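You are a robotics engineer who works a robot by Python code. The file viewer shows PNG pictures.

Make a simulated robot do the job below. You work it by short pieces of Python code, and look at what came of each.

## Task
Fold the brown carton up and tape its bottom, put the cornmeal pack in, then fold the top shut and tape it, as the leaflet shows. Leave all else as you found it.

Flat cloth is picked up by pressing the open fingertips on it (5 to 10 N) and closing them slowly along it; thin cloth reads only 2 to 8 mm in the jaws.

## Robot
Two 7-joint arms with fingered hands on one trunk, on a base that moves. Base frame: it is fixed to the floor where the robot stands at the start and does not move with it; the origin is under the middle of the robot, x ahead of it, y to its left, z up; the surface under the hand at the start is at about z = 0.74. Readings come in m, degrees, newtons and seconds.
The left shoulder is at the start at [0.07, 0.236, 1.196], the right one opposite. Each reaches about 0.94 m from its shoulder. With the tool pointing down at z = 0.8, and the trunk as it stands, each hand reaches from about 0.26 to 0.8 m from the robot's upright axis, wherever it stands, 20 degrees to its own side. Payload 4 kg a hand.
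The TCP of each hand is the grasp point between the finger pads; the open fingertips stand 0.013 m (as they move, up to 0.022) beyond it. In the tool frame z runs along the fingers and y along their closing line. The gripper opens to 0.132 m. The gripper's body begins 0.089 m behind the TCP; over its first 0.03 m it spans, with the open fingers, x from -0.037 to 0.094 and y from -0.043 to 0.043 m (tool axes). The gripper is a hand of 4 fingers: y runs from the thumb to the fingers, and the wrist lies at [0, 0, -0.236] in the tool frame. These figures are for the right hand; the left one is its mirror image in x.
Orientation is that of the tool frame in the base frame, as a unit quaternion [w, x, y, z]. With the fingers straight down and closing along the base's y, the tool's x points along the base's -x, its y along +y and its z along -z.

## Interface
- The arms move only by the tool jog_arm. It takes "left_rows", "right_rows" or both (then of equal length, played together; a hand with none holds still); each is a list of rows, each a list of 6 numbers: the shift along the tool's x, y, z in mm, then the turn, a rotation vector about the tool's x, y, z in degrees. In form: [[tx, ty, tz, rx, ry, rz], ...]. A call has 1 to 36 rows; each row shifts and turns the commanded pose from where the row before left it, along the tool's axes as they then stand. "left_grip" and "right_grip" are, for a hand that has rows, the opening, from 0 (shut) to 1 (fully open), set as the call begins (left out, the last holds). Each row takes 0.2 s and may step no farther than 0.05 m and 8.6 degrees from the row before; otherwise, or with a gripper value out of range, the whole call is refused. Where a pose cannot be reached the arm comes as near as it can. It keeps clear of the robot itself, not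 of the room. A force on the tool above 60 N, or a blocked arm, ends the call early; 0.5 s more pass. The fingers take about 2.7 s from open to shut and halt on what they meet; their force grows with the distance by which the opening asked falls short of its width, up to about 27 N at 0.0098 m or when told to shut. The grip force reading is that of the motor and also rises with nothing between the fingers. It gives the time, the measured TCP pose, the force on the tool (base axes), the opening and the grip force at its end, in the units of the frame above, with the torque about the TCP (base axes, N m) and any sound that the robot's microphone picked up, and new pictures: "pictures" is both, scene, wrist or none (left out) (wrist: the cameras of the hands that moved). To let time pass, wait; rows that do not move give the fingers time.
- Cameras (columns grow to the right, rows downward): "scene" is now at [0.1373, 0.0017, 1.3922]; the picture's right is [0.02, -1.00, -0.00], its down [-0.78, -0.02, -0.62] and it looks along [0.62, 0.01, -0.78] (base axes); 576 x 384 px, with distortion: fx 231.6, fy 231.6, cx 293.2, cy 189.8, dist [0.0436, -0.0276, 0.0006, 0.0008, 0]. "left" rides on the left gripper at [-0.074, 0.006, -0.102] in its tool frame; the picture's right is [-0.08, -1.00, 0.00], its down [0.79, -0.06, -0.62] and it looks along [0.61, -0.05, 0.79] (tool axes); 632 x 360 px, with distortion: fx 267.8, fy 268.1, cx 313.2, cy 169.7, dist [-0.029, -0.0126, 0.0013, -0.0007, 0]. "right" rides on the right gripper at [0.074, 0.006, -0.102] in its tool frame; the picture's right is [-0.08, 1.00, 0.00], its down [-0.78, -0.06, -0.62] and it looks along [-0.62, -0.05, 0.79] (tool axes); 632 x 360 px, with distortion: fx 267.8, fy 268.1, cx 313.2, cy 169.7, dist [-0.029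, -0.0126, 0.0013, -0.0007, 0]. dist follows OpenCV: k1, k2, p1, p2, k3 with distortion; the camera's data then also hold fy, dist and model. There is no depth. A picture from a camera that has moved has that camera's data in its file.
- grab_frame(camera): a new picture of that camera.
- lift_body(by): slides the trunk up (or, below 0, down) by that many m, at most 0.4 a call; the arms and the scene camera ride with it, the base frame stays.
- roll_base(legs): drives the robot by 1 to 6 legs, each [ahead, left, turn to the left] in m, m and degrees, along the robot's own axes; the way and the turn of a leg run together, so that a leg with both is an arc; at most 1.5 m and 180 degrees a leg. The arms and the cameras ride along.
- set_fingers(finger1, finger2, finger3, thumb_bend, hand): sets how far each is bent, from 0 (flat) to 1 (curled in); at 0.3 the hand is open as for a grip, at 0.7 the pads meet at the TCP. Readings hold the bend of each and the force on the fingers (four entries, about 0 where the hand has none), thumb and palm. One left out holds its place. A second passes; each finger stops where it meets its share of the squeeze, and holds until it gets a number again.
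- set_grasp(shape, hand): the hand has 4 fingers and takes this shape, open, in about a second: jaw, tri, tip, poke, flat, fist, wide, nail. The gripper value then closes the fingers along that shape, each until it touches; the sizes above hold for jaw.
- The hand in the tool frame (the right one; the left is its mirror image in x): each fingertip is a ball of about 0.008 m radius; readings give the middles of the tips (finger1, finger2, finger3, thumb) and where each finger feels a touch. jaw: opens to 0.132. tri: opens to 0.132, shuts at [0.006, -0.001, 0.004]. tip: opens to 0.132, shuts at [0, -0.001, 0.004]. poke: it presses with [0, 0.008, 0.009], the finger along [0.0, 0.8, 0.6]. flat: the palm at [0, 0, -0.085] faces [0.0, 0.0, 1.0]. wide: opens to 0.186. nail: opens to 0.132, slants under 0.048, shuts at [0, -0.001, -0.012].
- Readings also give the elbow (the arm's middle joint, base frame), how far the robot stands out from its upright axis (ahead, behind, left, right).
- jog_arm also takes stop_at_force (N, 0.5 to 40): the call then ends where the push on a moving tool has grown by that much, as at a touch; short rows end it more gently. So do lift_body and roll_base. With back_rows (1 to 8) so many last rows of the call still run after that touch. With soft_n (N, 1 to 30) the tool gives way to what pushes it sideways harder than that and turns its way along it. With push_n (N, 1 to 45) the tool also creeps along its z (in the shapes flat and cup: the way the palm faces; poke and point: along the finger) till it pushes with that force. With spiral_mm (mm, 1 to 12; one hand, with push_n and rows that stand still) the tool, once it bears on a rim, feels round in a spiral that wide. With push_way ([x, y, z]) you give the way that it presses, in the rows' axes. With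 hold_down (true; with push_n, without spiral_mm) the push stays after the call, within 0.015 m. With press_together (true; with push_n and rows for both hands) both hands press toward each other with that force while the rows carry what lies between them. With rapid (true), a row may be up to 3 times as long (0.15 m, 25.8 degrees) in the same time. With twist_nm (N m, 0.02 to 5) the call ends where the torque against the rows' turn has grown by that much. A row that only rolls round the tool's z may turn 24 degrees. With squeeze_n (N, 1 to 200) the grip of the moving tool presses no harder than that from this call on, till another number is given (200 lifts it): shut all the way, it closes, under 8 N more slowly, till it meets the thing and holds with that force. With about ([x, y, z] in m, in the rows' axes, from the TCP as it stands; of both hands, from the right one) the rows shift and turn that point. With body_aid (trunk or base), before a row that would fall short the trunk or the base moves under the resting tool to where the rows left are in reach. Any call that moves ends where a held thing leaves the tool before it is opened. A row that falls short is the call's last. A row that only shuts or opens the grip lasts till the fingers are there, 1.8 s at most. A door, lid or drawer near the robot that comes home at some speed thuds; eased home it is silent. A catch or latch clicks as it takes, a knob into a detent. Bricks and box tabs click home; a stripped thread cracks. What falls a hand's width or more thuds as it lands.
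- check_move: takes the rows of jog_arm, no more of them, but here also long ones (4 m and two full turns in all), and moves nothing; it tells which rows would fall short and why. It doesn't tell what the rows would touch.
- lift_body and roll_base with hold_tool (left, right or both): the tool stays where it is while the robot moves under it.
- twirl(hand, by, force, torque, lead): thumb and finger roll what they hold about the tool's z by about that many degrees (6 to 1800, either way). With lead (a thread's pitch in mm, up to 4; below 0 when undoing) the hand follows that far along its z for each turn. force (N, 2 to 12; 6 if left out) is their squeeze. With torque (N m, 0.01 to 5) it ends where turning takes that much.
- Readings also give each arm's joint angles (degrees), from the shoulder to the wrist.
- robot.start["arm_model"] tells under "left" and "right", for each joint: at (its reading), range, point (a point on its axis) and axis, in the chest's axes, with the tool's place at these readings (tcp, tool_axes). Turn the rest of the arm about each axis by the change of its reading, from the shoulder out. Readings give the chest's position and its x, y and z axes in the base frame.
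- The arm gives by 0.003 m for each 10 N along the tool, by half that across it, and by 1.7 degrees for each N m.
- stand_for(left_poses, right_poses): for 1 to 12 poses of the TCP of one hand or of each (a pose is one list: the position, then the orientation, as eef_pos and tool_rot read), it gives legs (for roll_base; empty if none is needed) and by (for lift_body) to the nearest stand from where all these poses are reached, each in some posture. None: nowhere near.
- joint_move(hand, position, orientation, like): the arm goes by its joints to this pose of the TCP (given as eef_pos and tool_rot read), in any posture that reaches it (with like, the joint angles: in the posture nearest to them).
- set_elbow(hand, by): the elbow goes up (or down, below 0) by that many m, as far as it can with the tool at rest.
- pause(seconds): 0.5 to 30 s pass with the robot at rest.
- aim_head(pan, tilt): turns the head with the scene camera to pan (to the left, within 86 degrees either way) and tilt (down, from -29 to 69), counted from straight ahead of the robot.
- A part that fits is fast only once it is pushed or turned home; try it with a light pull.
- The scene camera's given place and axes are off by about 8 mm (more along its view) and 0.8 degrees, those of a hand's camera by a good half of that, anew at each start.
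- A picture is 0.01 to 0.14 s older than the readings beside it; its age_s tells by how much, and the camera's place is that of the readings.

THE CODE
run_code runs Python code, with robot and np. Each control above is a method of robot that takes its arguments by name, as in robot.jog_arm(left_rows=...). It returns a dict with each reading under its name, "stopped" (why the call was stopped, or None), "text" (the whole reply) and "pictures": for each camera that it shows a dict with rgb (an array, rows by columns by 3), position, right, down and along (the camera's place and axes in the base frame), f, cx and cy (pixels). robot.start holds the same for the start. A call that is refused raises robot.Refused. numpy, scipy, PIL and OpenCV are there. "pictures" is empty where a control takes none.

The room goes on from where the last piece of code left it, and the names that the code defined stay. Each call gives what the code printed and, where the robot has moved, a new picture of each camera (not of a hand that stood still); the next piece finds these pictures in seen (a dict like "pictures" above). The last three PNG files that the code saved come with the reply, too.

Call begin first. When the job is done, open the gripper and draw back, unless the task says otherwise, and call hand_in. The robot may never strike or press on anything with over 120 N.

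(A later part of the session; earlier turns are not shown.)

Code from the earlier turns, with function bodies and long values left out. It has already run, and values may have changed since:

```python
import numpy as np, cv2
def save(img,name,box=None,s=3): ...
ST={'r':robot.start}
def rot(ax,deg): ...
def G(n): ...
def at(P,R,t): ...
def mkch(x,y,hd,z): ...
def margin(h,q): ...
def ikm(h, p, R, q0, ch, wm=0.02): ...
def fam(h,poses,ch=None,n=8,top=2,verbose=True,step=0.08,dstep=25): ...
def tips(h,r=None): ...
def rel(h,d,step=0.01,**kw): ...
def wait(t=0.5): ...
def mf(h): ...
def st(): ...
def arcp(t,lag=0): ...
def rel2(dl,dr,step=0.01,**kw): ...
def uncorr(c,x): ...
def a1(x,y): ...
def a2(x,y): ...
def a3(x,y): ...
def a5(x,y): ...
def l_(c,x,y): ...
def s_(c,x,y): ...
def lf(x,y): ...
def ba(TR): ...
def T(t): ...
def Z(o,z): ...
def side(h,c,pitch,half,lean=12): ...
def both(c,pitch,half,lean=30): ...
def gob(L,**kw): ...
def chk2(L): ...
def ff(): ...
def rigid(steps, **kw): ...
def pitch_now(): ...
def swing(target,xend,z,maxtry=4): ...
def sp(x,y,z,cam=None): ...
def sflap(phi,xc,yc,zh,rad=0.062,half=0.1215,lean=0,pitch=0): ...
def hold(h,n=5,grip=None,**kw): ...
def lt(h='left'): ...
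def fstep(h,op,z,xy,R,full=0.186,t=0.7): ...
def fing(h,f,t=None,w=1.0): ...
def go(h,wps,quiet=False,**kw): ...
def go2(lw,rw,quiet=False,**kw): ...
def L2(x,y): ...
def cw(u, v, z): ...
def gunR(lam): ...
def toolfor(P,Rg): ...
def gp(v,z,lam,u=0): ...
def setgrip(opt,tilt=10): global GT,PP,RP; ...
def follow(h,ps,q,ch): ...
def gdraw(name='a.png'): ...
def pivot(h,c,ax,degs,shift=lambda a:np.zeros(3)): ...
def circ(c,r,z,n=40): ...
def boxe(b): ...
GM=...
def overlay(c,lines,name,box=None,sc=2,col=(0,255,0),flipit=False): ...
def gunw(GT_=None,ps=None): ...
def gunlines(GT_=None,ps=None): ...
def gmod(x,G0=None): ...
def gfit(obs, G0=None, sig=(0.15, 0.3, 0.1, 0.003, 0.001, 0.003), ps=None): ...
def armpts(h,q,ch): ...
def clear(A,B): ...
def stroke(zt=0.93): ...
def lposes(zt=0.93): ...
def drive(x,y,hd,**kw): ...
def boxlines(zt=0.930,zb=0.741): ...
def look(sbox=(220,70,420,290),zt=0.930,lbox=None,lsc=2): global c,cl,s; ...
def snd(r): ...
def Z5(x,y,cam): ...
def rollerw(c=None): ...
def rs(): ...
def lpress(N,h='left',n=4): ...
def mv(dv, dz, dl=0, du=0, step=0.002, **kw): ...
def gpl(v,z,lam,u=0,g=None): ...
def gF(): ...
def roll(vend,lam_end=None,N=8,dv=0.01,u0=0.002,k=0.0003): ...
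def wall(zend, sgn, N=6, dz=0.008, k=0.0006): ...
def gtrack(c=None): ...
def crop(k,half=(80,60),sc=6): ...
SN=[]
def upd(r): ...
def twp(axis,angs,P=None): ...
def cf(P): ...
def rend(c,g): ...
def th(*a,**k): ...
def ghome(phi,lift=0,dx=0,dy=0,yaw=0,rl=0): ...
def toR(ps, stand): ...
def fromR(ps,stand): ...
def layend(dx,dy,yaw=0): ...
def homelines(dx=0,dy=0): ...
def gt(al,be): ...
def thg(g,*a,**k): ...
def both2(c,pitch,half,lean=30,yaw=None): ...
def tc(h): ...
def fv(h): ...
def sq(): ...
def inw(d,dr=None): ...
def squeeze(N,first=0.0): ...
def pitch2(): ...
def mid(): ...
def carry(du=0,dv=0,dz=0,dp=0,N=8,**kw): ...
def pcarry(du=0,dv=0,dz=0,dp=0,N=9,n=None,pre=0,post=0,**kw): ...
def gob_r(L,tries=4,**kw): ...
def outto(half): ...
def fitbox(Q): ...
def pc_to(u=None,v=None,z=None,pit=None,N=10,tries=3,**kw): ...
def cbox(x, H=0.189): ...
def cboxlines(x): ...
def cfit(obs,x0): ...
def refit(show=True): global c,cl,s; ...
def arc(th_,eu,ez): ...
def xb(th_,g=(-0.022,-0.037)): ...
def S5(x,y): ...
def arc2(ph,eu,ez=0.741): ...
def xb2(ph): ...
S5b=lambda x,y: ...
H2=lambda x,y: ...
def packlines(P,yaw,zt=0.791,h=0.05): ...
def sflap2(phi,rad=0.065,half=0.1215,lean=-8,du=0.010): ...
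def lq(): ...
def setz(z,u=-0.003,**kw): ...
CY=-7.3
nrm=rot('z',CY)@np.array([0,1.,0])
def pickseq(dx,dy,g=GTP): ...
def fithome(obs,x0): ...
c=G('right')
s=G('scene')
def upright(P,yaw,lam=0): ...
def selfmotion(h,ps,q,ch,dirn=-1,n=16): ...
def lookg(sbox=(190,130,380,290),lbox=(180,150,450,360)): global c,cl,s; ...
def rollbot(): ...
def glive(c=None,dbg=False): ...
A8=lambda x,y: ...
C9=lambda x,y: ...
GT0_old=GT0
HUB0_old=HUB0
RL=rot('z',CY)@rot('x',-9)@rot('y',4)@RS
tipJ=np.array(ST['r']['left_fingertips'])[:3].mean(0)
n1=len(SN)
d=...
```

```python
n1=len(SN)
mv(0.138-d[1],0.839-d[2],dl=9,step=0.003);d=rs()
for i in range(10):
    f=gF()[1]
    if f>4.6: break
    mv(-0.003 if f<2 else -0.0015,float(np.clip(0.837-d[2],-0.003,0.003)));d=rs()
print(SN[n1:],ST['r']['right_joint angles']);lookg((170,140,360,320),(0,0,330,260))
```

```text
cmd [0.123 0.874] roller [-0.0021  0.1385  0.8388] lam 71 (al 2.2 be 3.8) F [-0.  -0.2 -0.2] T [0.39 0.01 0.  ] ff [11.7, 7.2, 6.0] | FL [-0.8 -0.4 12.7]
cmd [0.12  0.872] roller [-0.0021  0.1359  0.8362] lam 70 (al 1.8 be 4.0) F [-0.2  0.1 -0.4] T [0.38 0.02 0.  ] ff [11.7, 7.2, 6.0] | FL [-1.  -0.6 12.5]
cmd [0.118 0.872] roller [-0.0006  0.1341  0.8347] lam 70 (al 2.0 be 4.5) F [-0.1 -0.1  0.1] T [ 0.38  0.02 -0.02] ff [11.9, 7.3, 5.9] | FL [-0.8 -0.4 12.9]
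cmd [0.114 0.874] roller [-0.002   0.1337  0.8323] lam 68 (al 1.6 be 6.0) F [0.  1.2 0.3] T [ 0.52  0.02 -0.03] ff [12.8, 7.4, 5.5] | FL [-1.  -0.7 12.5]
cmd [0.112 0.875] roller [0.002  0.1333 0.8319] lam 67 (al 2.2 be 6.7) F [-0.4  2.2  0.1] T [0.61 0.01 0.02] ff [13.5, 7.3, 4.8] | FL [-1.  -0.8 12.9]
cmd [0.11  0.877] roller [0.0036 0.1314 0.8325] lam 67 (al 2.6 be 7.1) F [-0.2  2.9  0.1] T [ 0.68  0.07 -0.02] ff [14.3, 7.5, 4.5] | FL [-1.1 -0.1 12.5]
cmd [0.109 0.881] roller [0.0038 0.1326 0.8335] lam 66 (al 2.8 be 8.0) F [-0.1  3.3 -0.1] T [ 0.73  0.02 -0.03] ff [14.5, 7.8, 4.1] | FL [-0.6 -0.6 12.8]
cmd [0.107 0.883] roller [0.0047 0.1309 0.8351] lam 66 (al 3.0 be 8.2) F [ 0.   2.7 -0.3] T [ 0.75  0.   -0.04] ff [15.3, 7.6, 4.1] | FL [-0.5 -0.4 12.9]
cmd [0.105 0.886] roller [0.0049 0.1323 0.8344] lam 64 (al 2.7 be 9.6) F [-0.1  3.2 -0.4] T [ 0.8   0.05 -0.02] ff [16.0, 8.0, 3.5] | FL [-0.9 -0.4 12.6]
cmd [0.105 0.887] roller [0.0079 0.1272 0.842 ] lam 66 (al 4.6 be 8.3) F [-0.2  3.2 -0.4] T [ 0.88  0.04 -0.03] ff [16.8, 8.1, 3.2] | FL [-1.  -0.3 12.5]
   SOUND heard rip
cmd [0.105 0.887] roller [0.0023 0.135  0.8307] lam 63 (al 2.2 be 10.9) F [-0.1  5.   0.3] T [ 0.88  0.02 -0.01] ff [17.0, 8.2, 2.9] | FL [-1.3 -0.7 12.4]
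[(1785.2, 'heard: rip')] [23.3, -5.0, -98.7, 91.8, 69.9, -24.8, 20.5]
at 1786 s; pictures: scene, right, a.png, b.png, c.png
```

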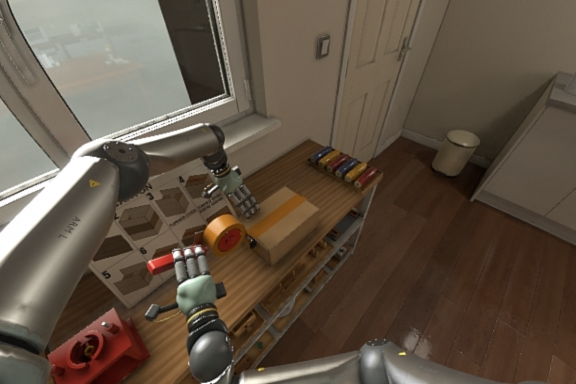

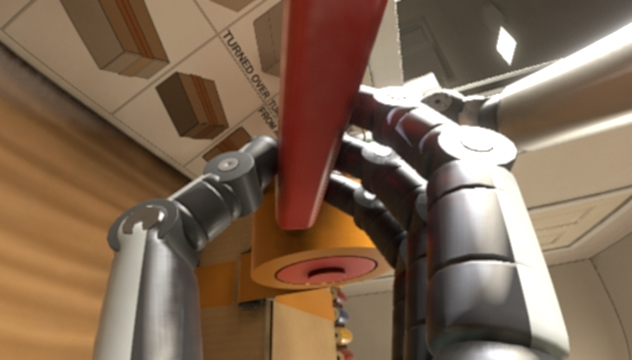

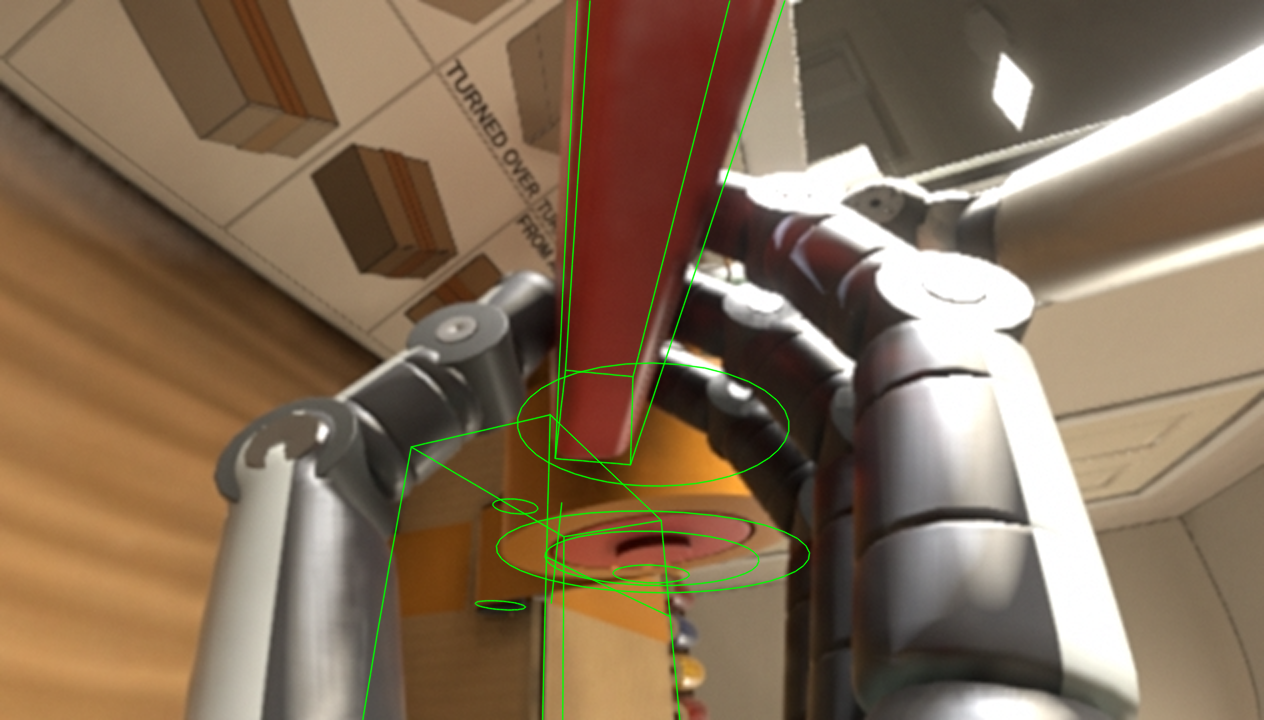

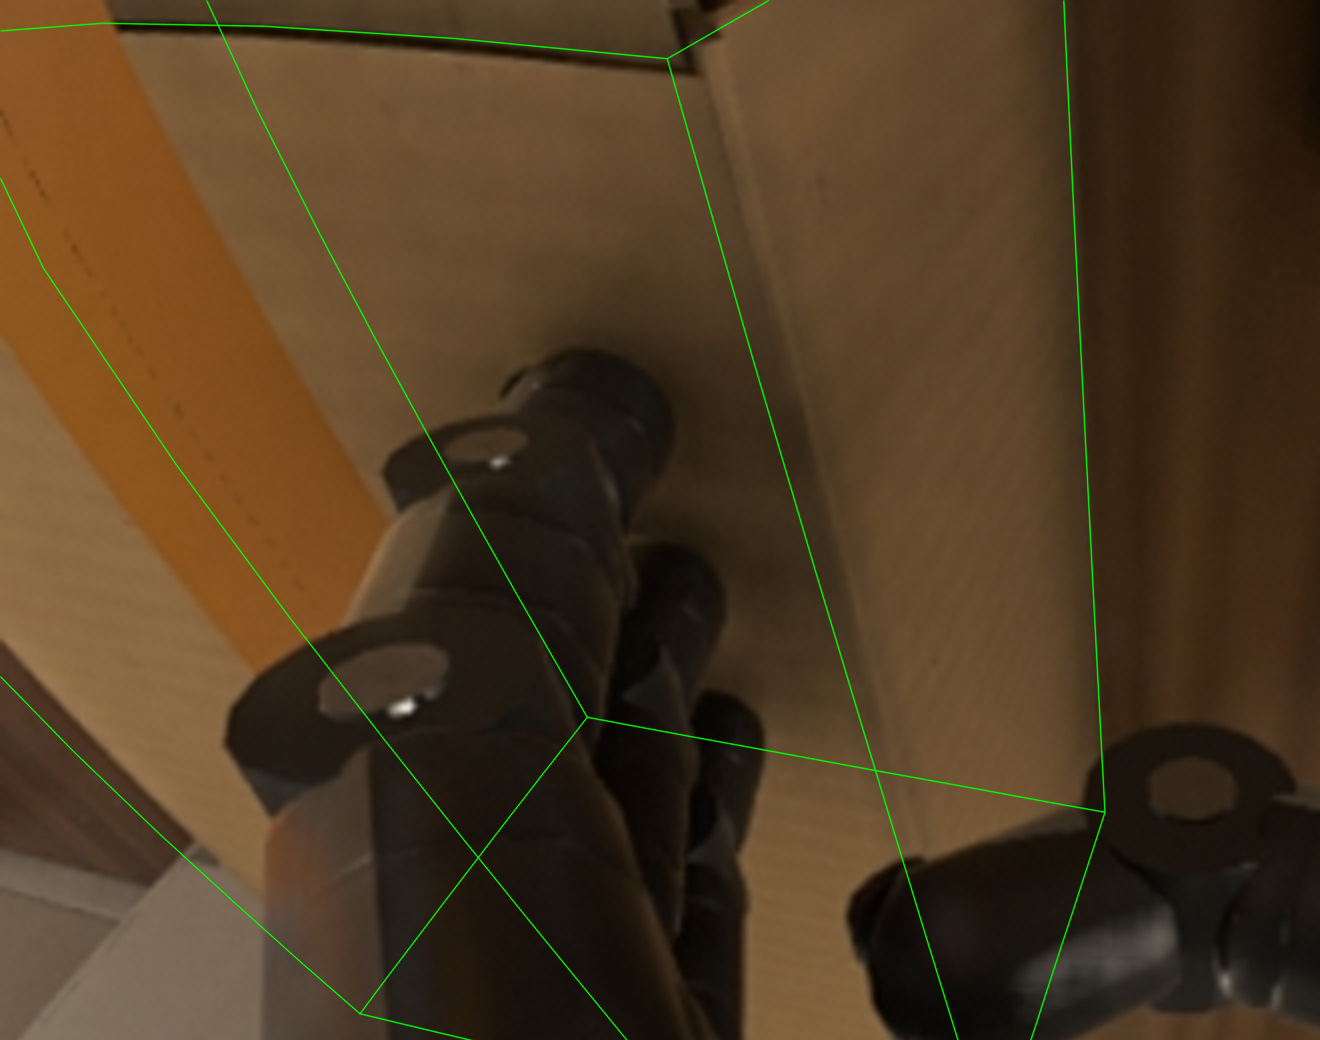

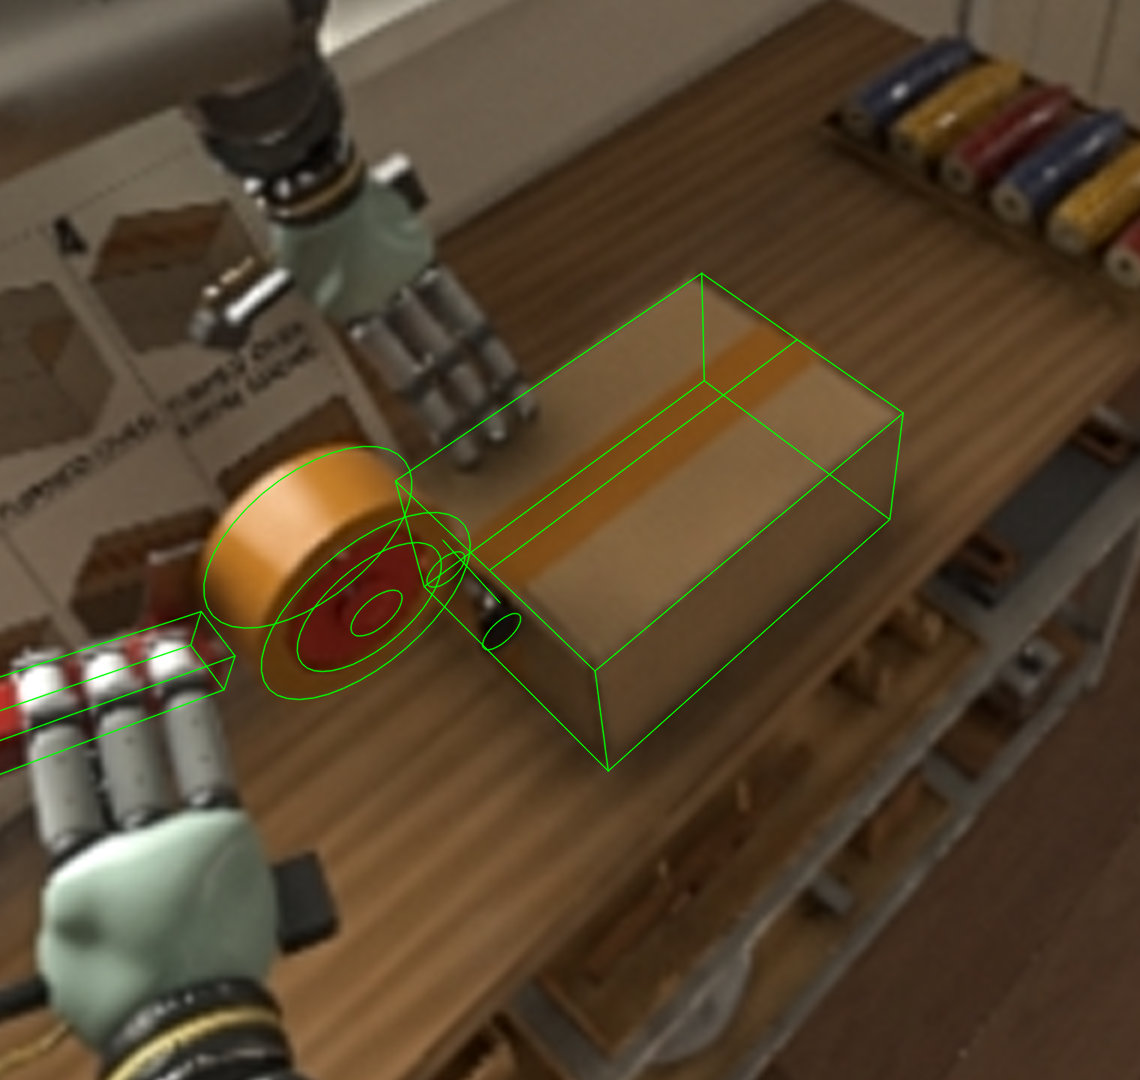

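```python
n1=len(SN)
for i in range(12):
    f=gF()[1];P,Rg=gunw(glive()[0]);lam=np.degrees(np.arctan2(Rg[:,0]@nrm,Rg[2,0]))
    if d[2]<0.803 and f>4.2: break
    mv(float(np.clip((f-5.2)*0.001,-0.002,0.0015)),-0.004 if (f>4.0 and d[2]>0.803) else 0,dl=2 if lam<69 else 0,du=float(np.clip(-d[0]*0.3,-0.001,0.001)));d=rs()
print(SN[n1:],ST['r']['right_joint angles']);lookg((170,140,360,320),(0,0,330,260));save(c['rgb'],'b.png',(170,220,330,340),7)
```

```text
SOUND heard rip
cmd [0.106 0.881] roller [0.007  0.128  0.8337] lam 68 (al 4.7 be 8.6) F [0.4 4.6 0.3] T [ 0.87  0.03 -0.05] ff [17.1, 8.9, 2.3] | FL [-0.7 -0.9 12.5]
cmd [0.107 0.878] roller [0.0084 0.1278 0.8291] lam 69 (al 5.6 be 8.9) F [0.2 5.  0.5] T [ 0.85  0.05 -0.02] ff [17.4, 9.1, 2.1] | FL [-0.8 -0.9 12.7]
cmd [0.109 0.875] roller [0.0084 0.1293 0.8267] lam 69 (al 5.6 be 8.9) F [-0.3  4.9  0.1] T [ 0.89  0.04 -0.03] ff [17.3, 9.0, 2.3] | FL [-0.7 -1.  12.2]
cmd [0.11 0.87] roller [0.0068 0.1297 0.8221] lam 70 (al 5.1 be 8.6) F [-0.8  5.   0.5] T [ 0.84  0.04 -0.03] ff [17.2, 8.6, 2.2] | FL [-0.4 -0.8 12.3]
   SOUND heard rip
cmd [0.109 0.865] roller [0.0048 0.1294 0.8174] lam 70 (al 5.1 be 8.6) F [-0.3  4.4  0.4] T [ 0.85  0.01 -0.01] ff [17.5, 8.5, 1.9] | FL [-0.9 -0.9 12.5]
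cmd [0.107 0.862] roller [0.0054 0.1283 0.8129] lam 69 (al 5.2 be 8.9) F [-0.   5.6  0.1] T [ 0.91  0.04 -0.03] ff [17.9, 8.6, 1.7] | FL [-0.6 -1.1 12.4]
cmd [0.107 0.858] roller [0.0039 0.1281 0.8097] lam 69 (al 5.2 be 8.9) F [-0.1  5.5  0.6] T [ 0.9   0.06 -0.01] ff [17.8, 8.6, 1.6] | FL [-0.8 -1.3 12.2]
cmd [0.106 0.854] roller [0.0018 0.1269 0.8056] lam 69 (al 5.2 be 8.9) F [0.2 5.1 0.6] T [ 0.91  0.03 -0.07] ff [17.7, 8.5, 1.7] | FL [-0.9 -0.6 12.4]
   SOUND heard snap, rip
cmd [0.108 0.849] roller [0.0025 0.1284 0.8   ] lam 69 (al 5.2 be 8.9) F [-0.1  5.1  0.5] T [ 0.9   0.01 -0.08] ff [17.7, 8.6, 1.7] | FL [-1.1 -0.5 12.4]
[(1786.7, 'heard: rip'), (1792.1, 'heard: rip'), (1797.5, 'heard: snap, rip')] [20.3, -5.2, -100.4, 83.3, 69.1, -18.4, 23.8]
at 1798 s; pictures: scene, right, a.png, c.png, b.png
```

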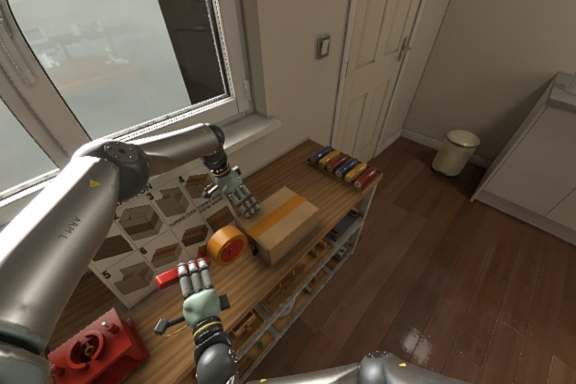

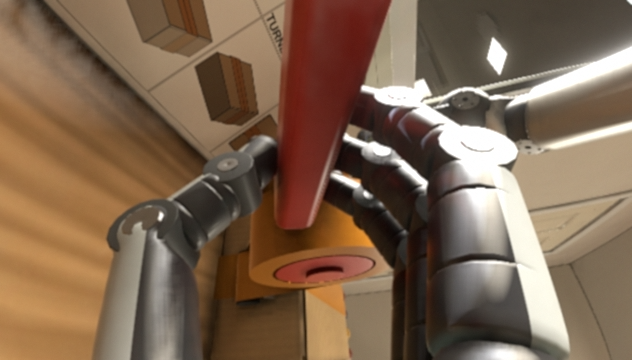

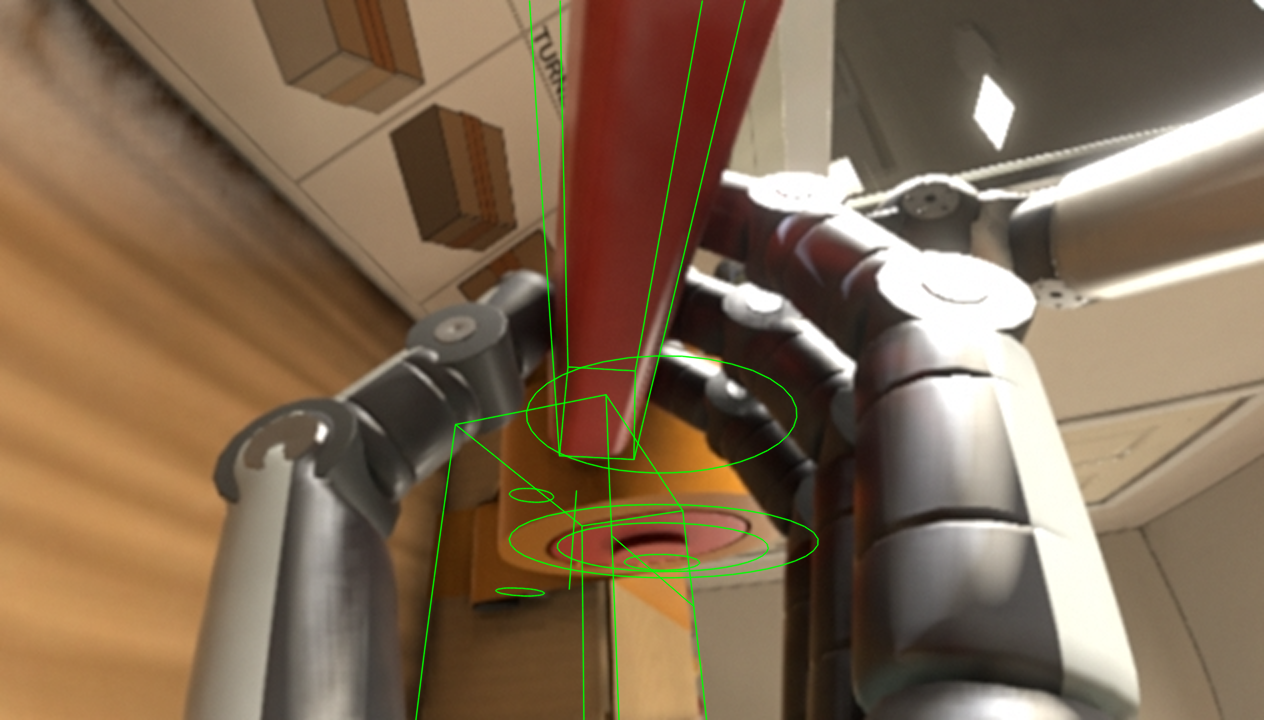

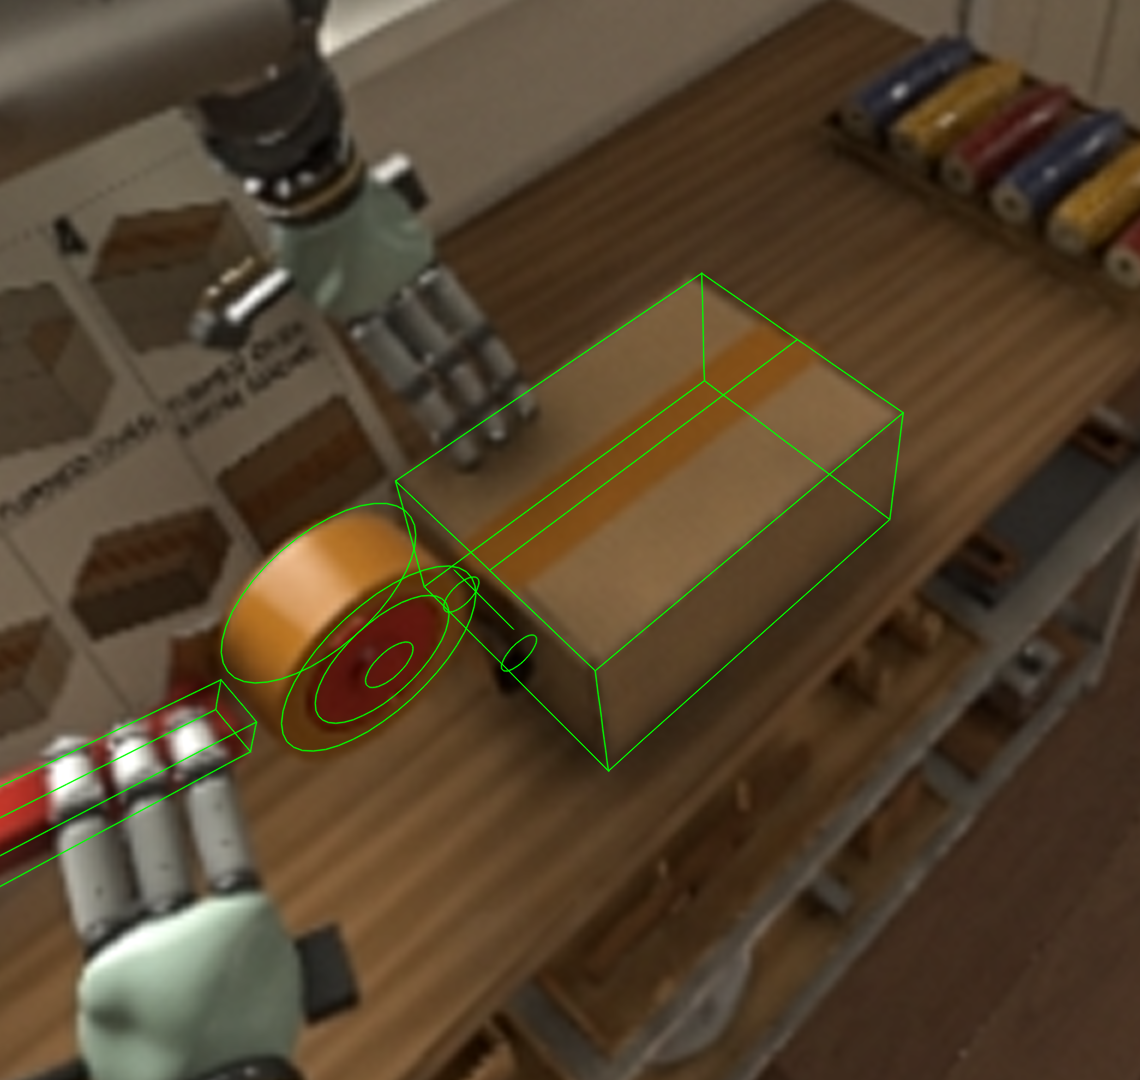

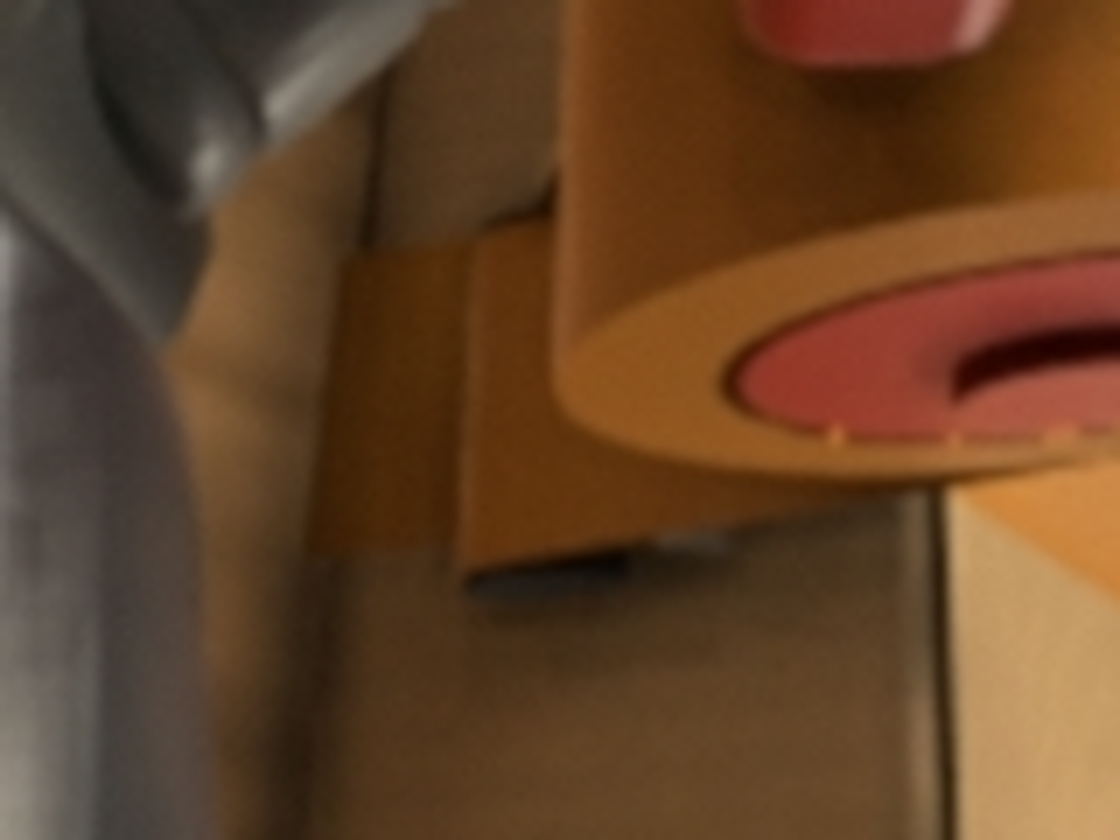

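```python
B7=lambda x,y:(170+(x+0.5)/7-0.5,220+(y+0.5)/7-0.5);C6=lambda x,y:(170+(x+0.5)/6-0.5,140+(y+0.5)/6-0.5)
obs=[(c,*B7(548,578),[0,0,-0.026])]+[(c,*B7(*p),GM[0]) for p in[(557,380),(700,278),(900,218),(1100,190),(640,450),(850,480)]]+[(c,*B7(*p),GM[1]) for p in[(728,385),(850,300),(1050,258),(850,432),(1050,440)]]
obs+=[(s,*C6(510,678),[0,0,-0.026]),(s,*C6(378,662),[0.1045,0.0605,-0.027])]
g=glive(c)[0];g3=gfit(obs,G0=g);print(cf(gunw(g3)[0]));print(rot('z',-CY)@gunw(g3)[1])
overlay(c,gunlines(g3),'a.png')
t=gtrack(c).split();hx,hy=int(t[2]),int(t[4]);print(t)
```

```text
deg [8.3 0.1 1.6] mm [1.9 0.6 1.5] res [ 0.4 -0.3  0.4  0.2  0.   0.7  0.1  1.   0.2  0.7  0.2  1.3  0.2  1.  -0.2  0.2 -0.1]
[-0.0043  0.1373  0.7883]
[[-0.022   0.055   0.9982]
 [ 0.9084 -0.4159  0.0429]
 [ 0.4175  0.9078 -0.0408]]
['hub', 'left', '276', 'bottom', '283', 'area', '1084']
at 1798 s; pictures: a.png
```

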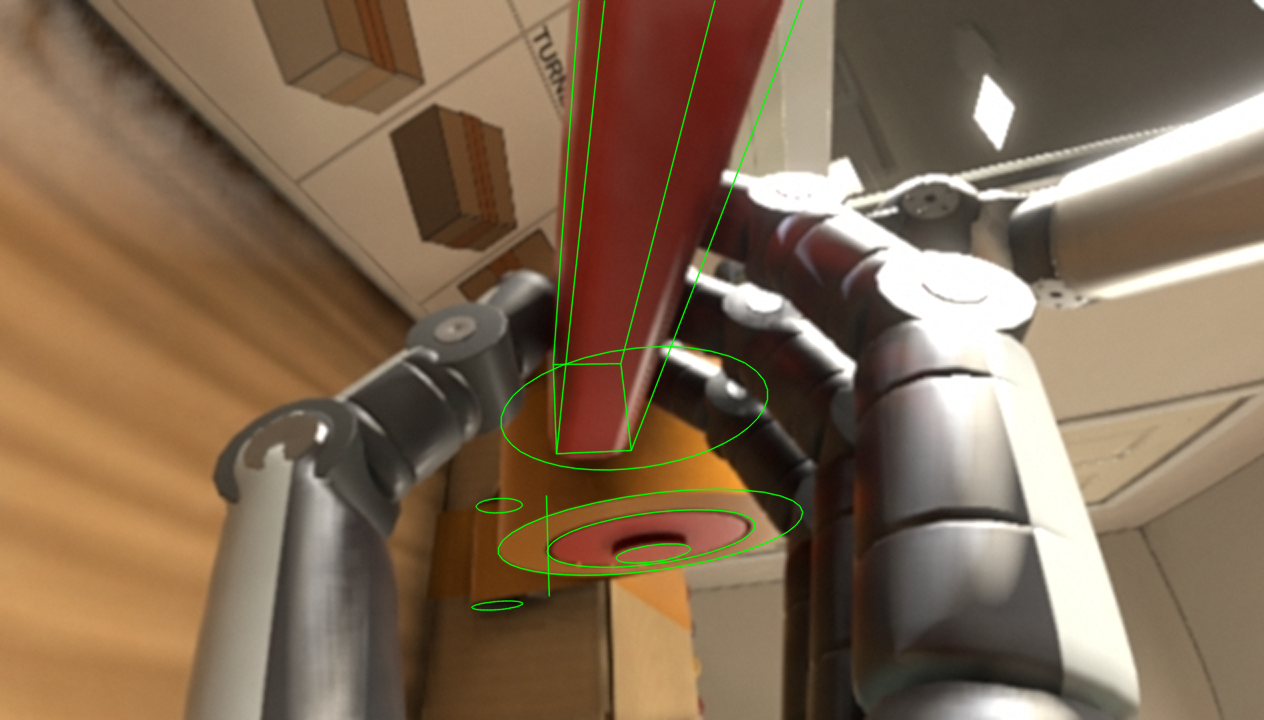

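```python
GT0=GT0_old;HUB0=(HUB0_old[0]+1,HUB0_old[1])
print(glive(c,True)[1:],cf(gunw(glive(c)[0])[0]))
n1=len(SN);d=rs()
for i in range(8):
    if gF()[1]<0.6: break
    mv(0.004,-0.004);d=rs()
mv(0.141-d[1],0.826-d[2],dl=0,step=0.003);d=rs();print(SN[n1:]);lookg((170,140,360,320),(0,0,330,260));save(c['rgb'],'b.png',(170,220,330,340),7)
```

```text
no roller [[7, 13, 30, 7, 127]]
(3.653107344632768, 10.291525423728814) [-0.0044  0.1362  0.7971]
cmd [0.108 0.849] roller [-0.0044  0.1362  0.7971] lam 68 (al 3.7 be 10.3) F [0.3 5.4 0.5] T [ 0.92  0.06 -0.1 ] ff [17.8, 8.7, 1.2] | FL [-0.5 -1.2 12.6]
cmd [0.109 0.847] roller [-0.0054  0.1399  0.7915] lam 67 (al 2.7 be 10.8) F [-0.3  3.3  0.2] T [ 0.71  0.02 -0.09] ff [16.4, 8.4, 1.6] | FL [-0.6 -1.  12.8]
cmd [0.113 0.843] roller [-0.0038  0.1403  0.7923] lam 69 (al 3.4 be 9.0) F [-0.1  1.4 -0.2] T [ 0.56  0.05 -0.06] ff [15.0, 7.4, 1.8] | FL [-1.2 -0.7 12.8]
cmd [0.115 0.841] roller [-0.0023  0.1421  0.7904] lam 69 (al 3.4 be 9.2) F [-0.1  1.5 -0. ] T [ 0.5   0.02 -0.06] ff [14.6, 7.5, 2.3] | FL [-0.7 -0.5 12.8]
cmd [0.116 0.841] roller [-0.0025  0.1405  0.7936] lam 70 (al 4.1 be 7.9) F [-0.3  0.4  0.1] T [ 0.44  0.08 -0.03] ff [14.0, 7.3, 2.3] | FL [-1.  -0.2 12.6]
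cmd [0.115 0.873] roller [0.0019 0.1384 0.8298] lam 71 (al 5.8 be 7.6) F [-0.3  0.   0.1] T [ 0.44  0.07 -0.02] ff [14.0, 7.4, 2.7] | FL [-0.7 -1.  12.8]
[]
at 1807 s; pictures: scene, right, a.png, c.png, b.png
```

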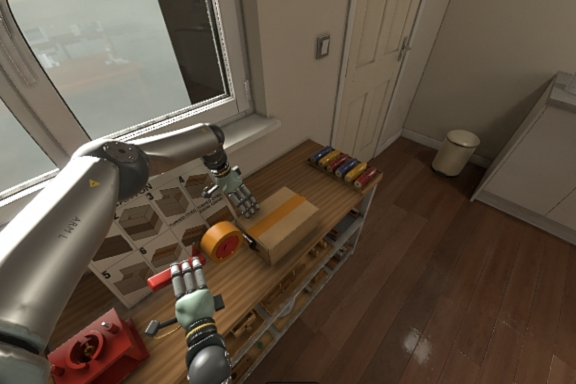

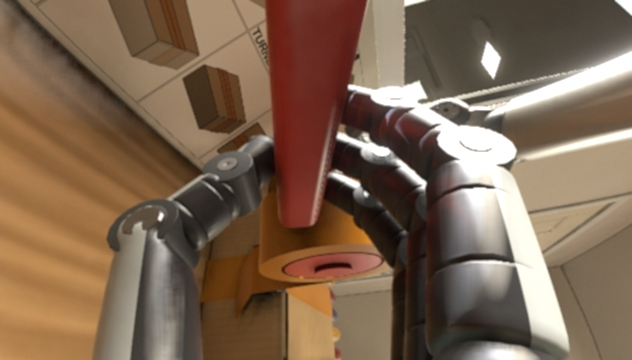

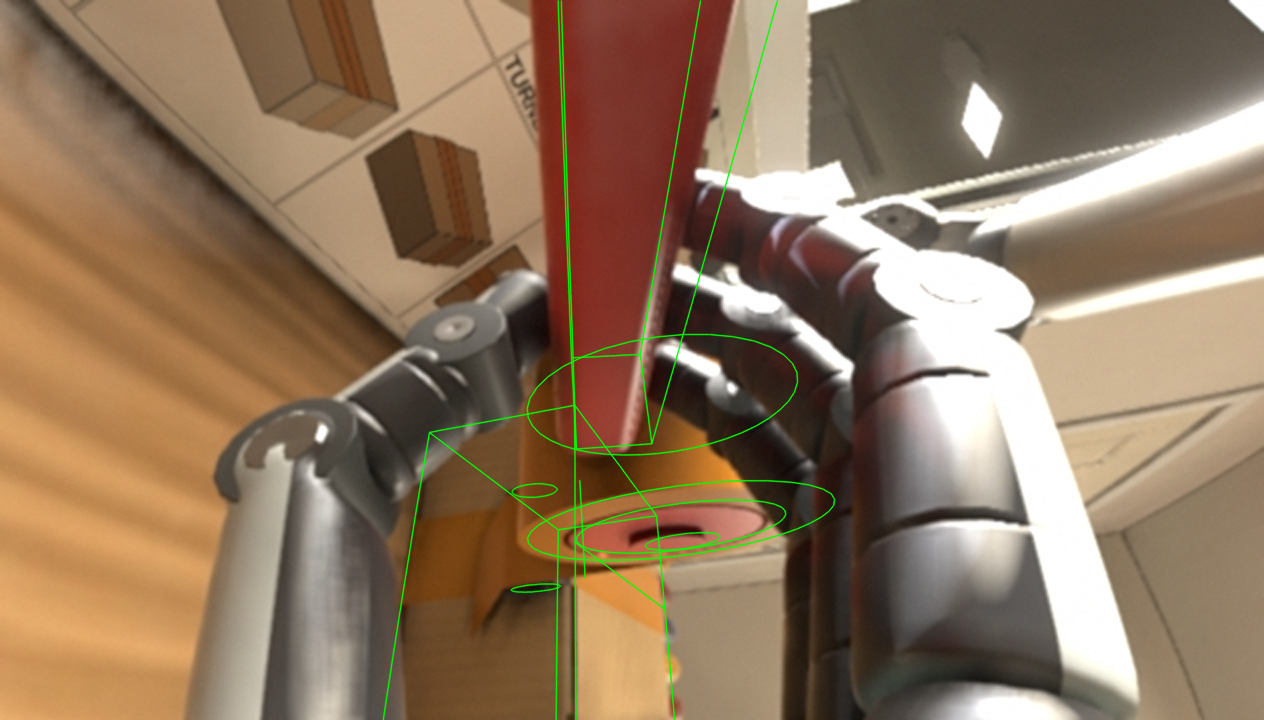

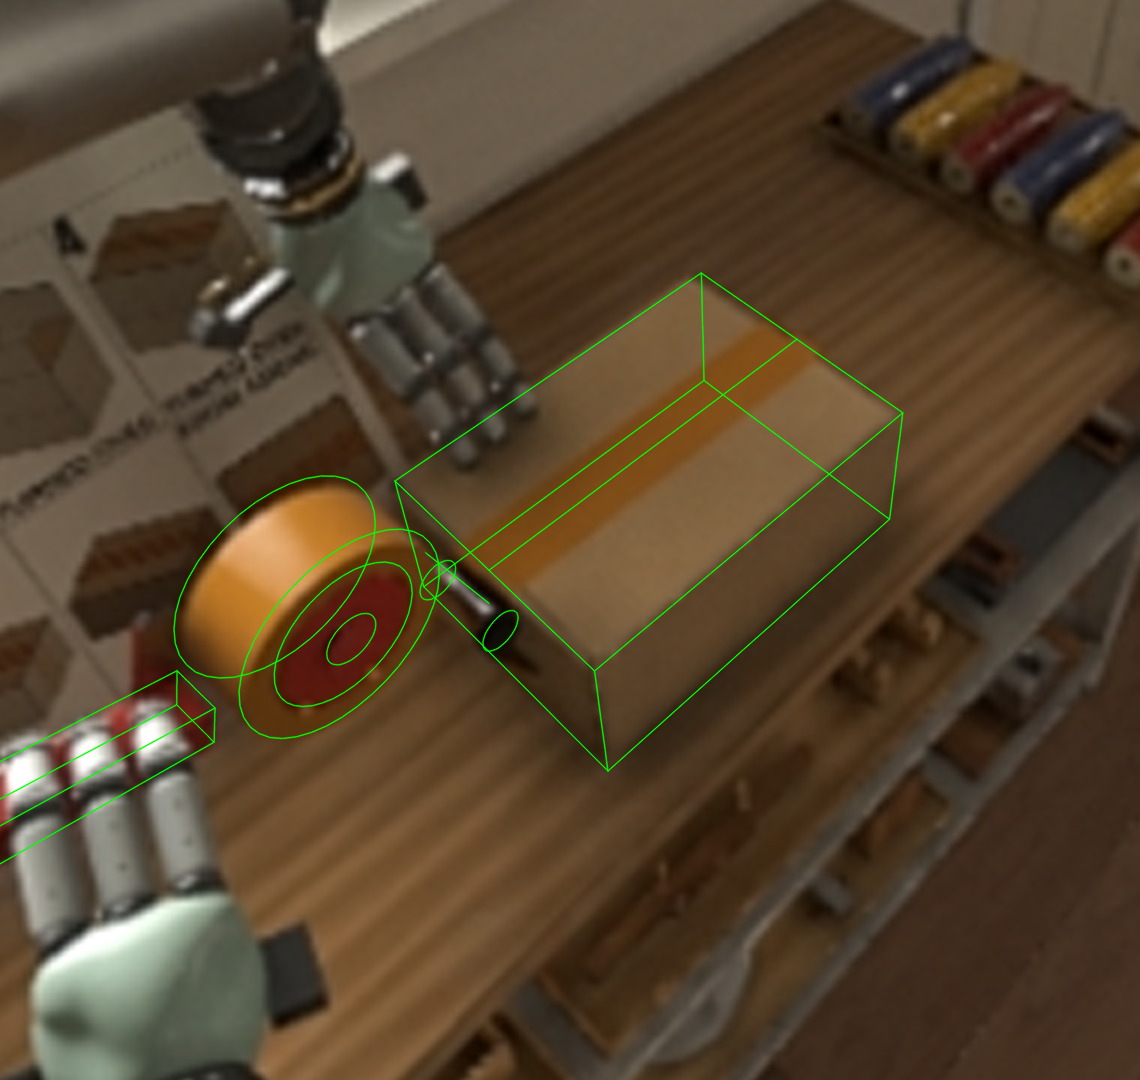

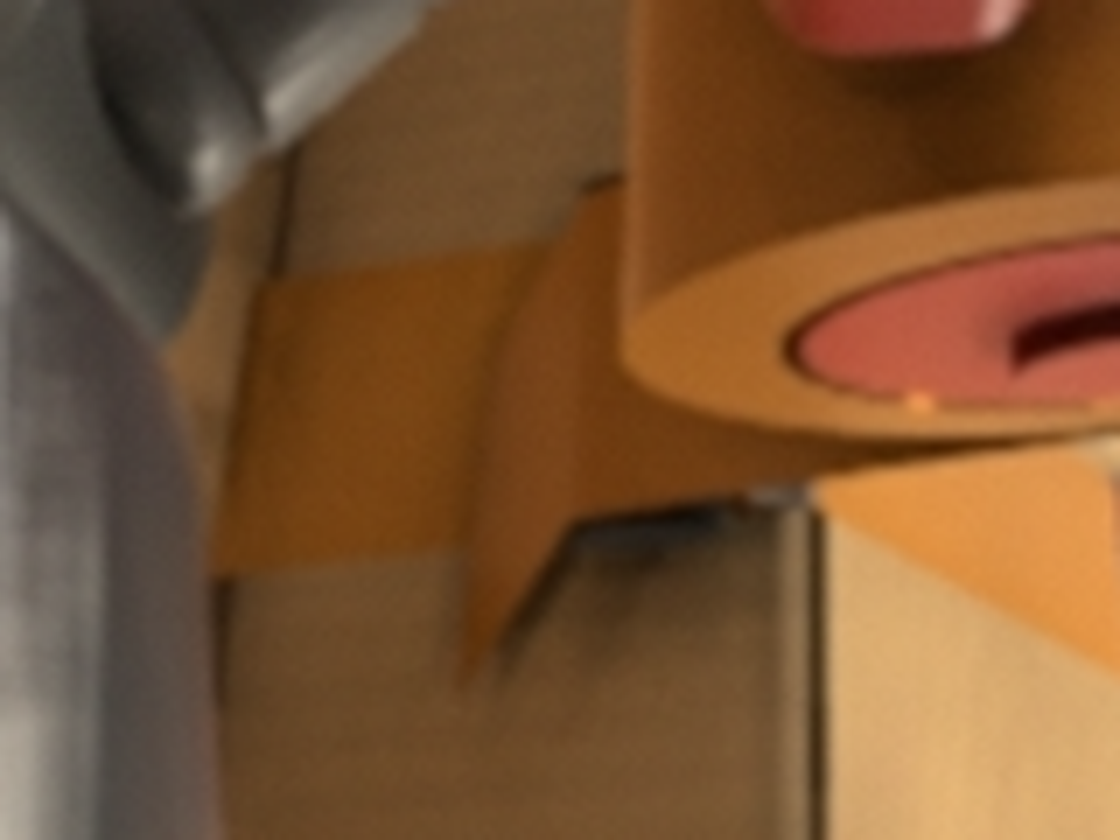

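```python
n1=len(SN)
for i in range(12):
    f=gF()[1]
    if len(SN)>n1 or f>5.5: break
    mv(-0.003 if f<2.5 else -0.0015,float(np.clip(0.829-d[2],-0.003,0.003)),du=0.0005);d=rs()
print(SN[n1:]);c=G('right');save(c['rgb'],'b.png',(170,220,330,340),7)
```

```text
cmd [0.114 0.87 ] roller [-0.0025  0.1403  0.8213] lam 69 (al 4.0 be 8.5) F [ 0.2  1.7 -0.1] T [ 0.55  0.01 -0.02] ff [15.4, 7.3, 2.2] | FL [-0.9 -1.3 12.7]
cmd [0.112 0.872] roller [-0.0028  0.1415  0.8186] lam 67 (al 3.3 be 10.1) F [0.5 3.7 0.1] T [ 0.73  0.05 -0.06] ff [16.1, 7.8, 2.0] | FL [-0.7 -1.1 12.4]
cmd [0.11  0.877] roller [0.0008 0.1373 0.8276] lam 69 (al 4.8 be 9.6) F [-0.2  2.8 -0.2] T [ 0.69  0.08 -0.05] ff [16.5, 8.1, 2.3] | FL [-0.6 -0.5 12.7]
cmd [0.109 0.877] roller [-0.0003  0.1369  0.8263] lam 68 (al 4.4 be 10.0) F [0.5 3.6 0.4] T [ 0.8   0.02 -0.05] ff [16.7, 8.2, 2.3] | FL [-1.1 -1.  12.6]
   SOUND heard snap, rip
cmd [0.107 0.878] roller [-0.0001  0.1362  0.8254] lam 68 (al 4.5 be 10.6) F [-0.   5.  -0.1] T [0.87 0.   0.  ] ff [17.3, 8.4, 2.2] | FL [-0.8 -0.9 12.7]
[(1812.6, 'heard: snap, rip')]
at 1813 s; pictures: scene, right, b.png
```

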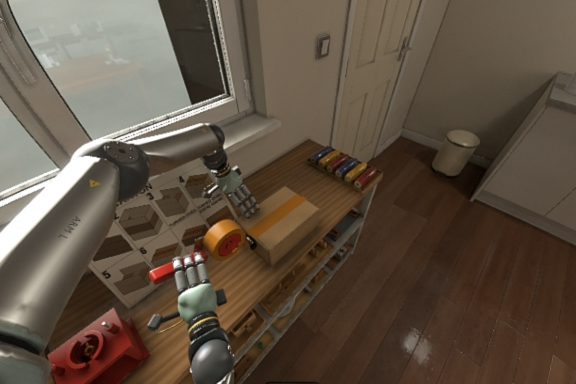

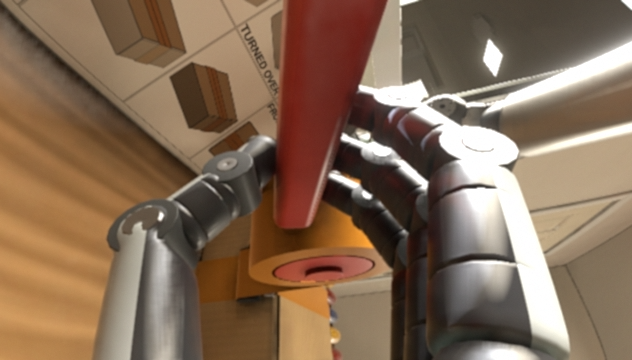

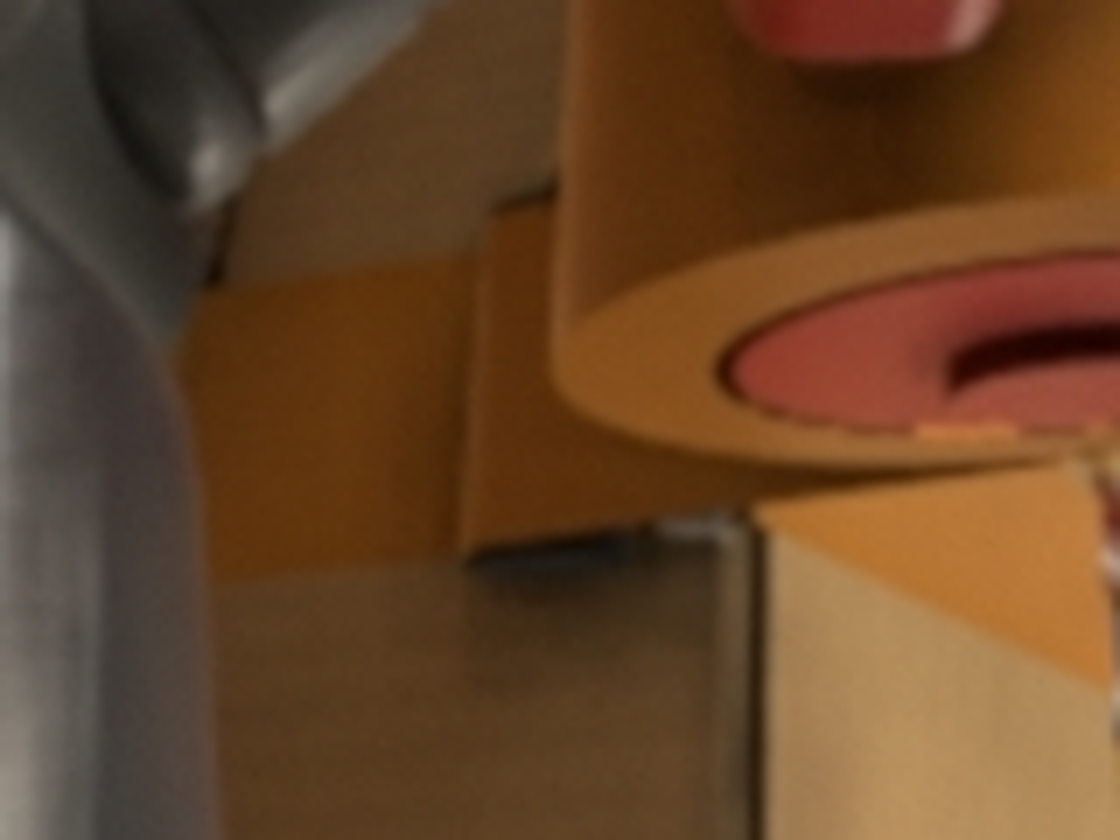

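```python
n1=len(SN)
for i in range(8):
    if gF()[1]<0.6: break
    mv(0.004,-0.004);d=rs()
mv(0.144-d[1],0.797-d[2],step=0.003);d=rs()
for k in range(8):
    if any('snap' in t for _,t in SN[n1:]): break
    mv(float(np.clip(0.144-d[1],-0.003,0.003)),float(np.clip(0.797-d[2],-0.003,0.003)),dl=-6);d=rs()
    if gF()[1]>2.5 or abs(gF()[2])>2.5: break
print(SN[n1:],ST['r']['right_joint angles']);lookg((170,140,360,320),(0,0,330,260));save(c['rgb'],'b.png',(190,220,350,340),7)
```

```text
cmd [0.11  0.876] roller [0.0002 0.1371 0.8255] lam 69 (al 4.4 be 10.0) F [ 0.1  2.5 -0. ] T [ 0.63 -0.   -0.06] ff [14.8, 8.3, 2.9] | FL [-0.8 -0.5 12.7]
cmd [0.114 0.873] roller [-0.0025  0.1409  0.8226] lam 69 (al 3.3 be 9.1) F [-0.   0.1 -0.3] T [ 0.41  0.   -0.05] ff [13.4, 8.0, 3.0] | FL [-0.8 -0.6 13.2]
cmd [0.115 0.853] roller [-0.0044  0.1402  0.8052] lam 70 (al 3.0 be 8.2) F [ 0.1 -0.   0. ] T [0.4  0.04 0.03] ff [13.2, 7.7, 3.3] | FL [-0.6 -0.6 12.6]
cmd [0.113 0.846] roller [-0.0022  0.1431  0.8017] lam 64 (al 3.4 be 8.1) F [-0.1  0.   0.1] T [0.4 0.  0. ] ff [13.3, 7.8, 3.4] | FL [-0.6 -0.4 12.4]
cmd [0.109 0.841] roller [-0.0002  0.1436  0.7989] lam 58 (al 3.8 be 8.3) F [0.2 0.2 0.1] T [0.35 0.03 0.01] ff [13.2, 7.8, 3.2] | FL [-0.8 -0.9 13.1]
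cmd [0.108 0.835] roller [0.0002 0.1443 0.7991] lam 53 (al 4.2 be 7.4) F [0.1 0.1 0.2] T [ 0.34  0.   -0.03] ff [13.5, 7.6, 3.8] | FL [-0.6 -0.4 12.8]
cmd [0.102 0.829] roller [-0.0013  0.1422  0.7971] lam 47 (al 3.6 be 7.3) F [-0.1 -0.  -0.1] T [ 0.33  0.07 -0.01] ff [13.2, 7.5, 4.1] | FL [-0.1  0.1 12.6]
cmd [0.101 0.826] roller [0.002  0.1459 0.7977] lam 41 (al 4.6 be 7.7) F [-0.  -0.1 -0.1] T [0.28 0.06 0.  ] ff [13.1, 7.7, 4.0] | FL [-0.4  0.1 12.4]
cmd [0.097 0.818] roller [0.0013 0.1424 0.7953] lam 35 (al 4.2 be 7.1) F [-0.1 -0.3  0.1] T [ 0.31  0.03 -0.01] ff [13.0, 7.6, 4.1] | FL [-0.1 -0.1 13. ]
cmd [0.095 0.813] roller [-0.0006  0.142   0.7964] lam 29 (al 4.0 be 6.9) F [-0.1  0.2  0.3] T [0.31 0.05 0.03] ff [13.0, 7.2, 4.3] | FL [-0.3 -0.2 13.3]
cmd [0.098 0.811] roller [-0.0016  0.1468  0.799 ] lam 23 (al 3.6 be 7.1) F [0.6 2.9 4.2] T [ 0.37  0.02 -0.01] ff [13.7, 7.1, 4.2] | FL [-0.9 -0.7 12.5]
[] [11.6, 5.5, -63.7, 115.1, 32.8, -40.1, 55.5]
at 1832 s; pictures: scene, right, a.png, c.png, b.png
```

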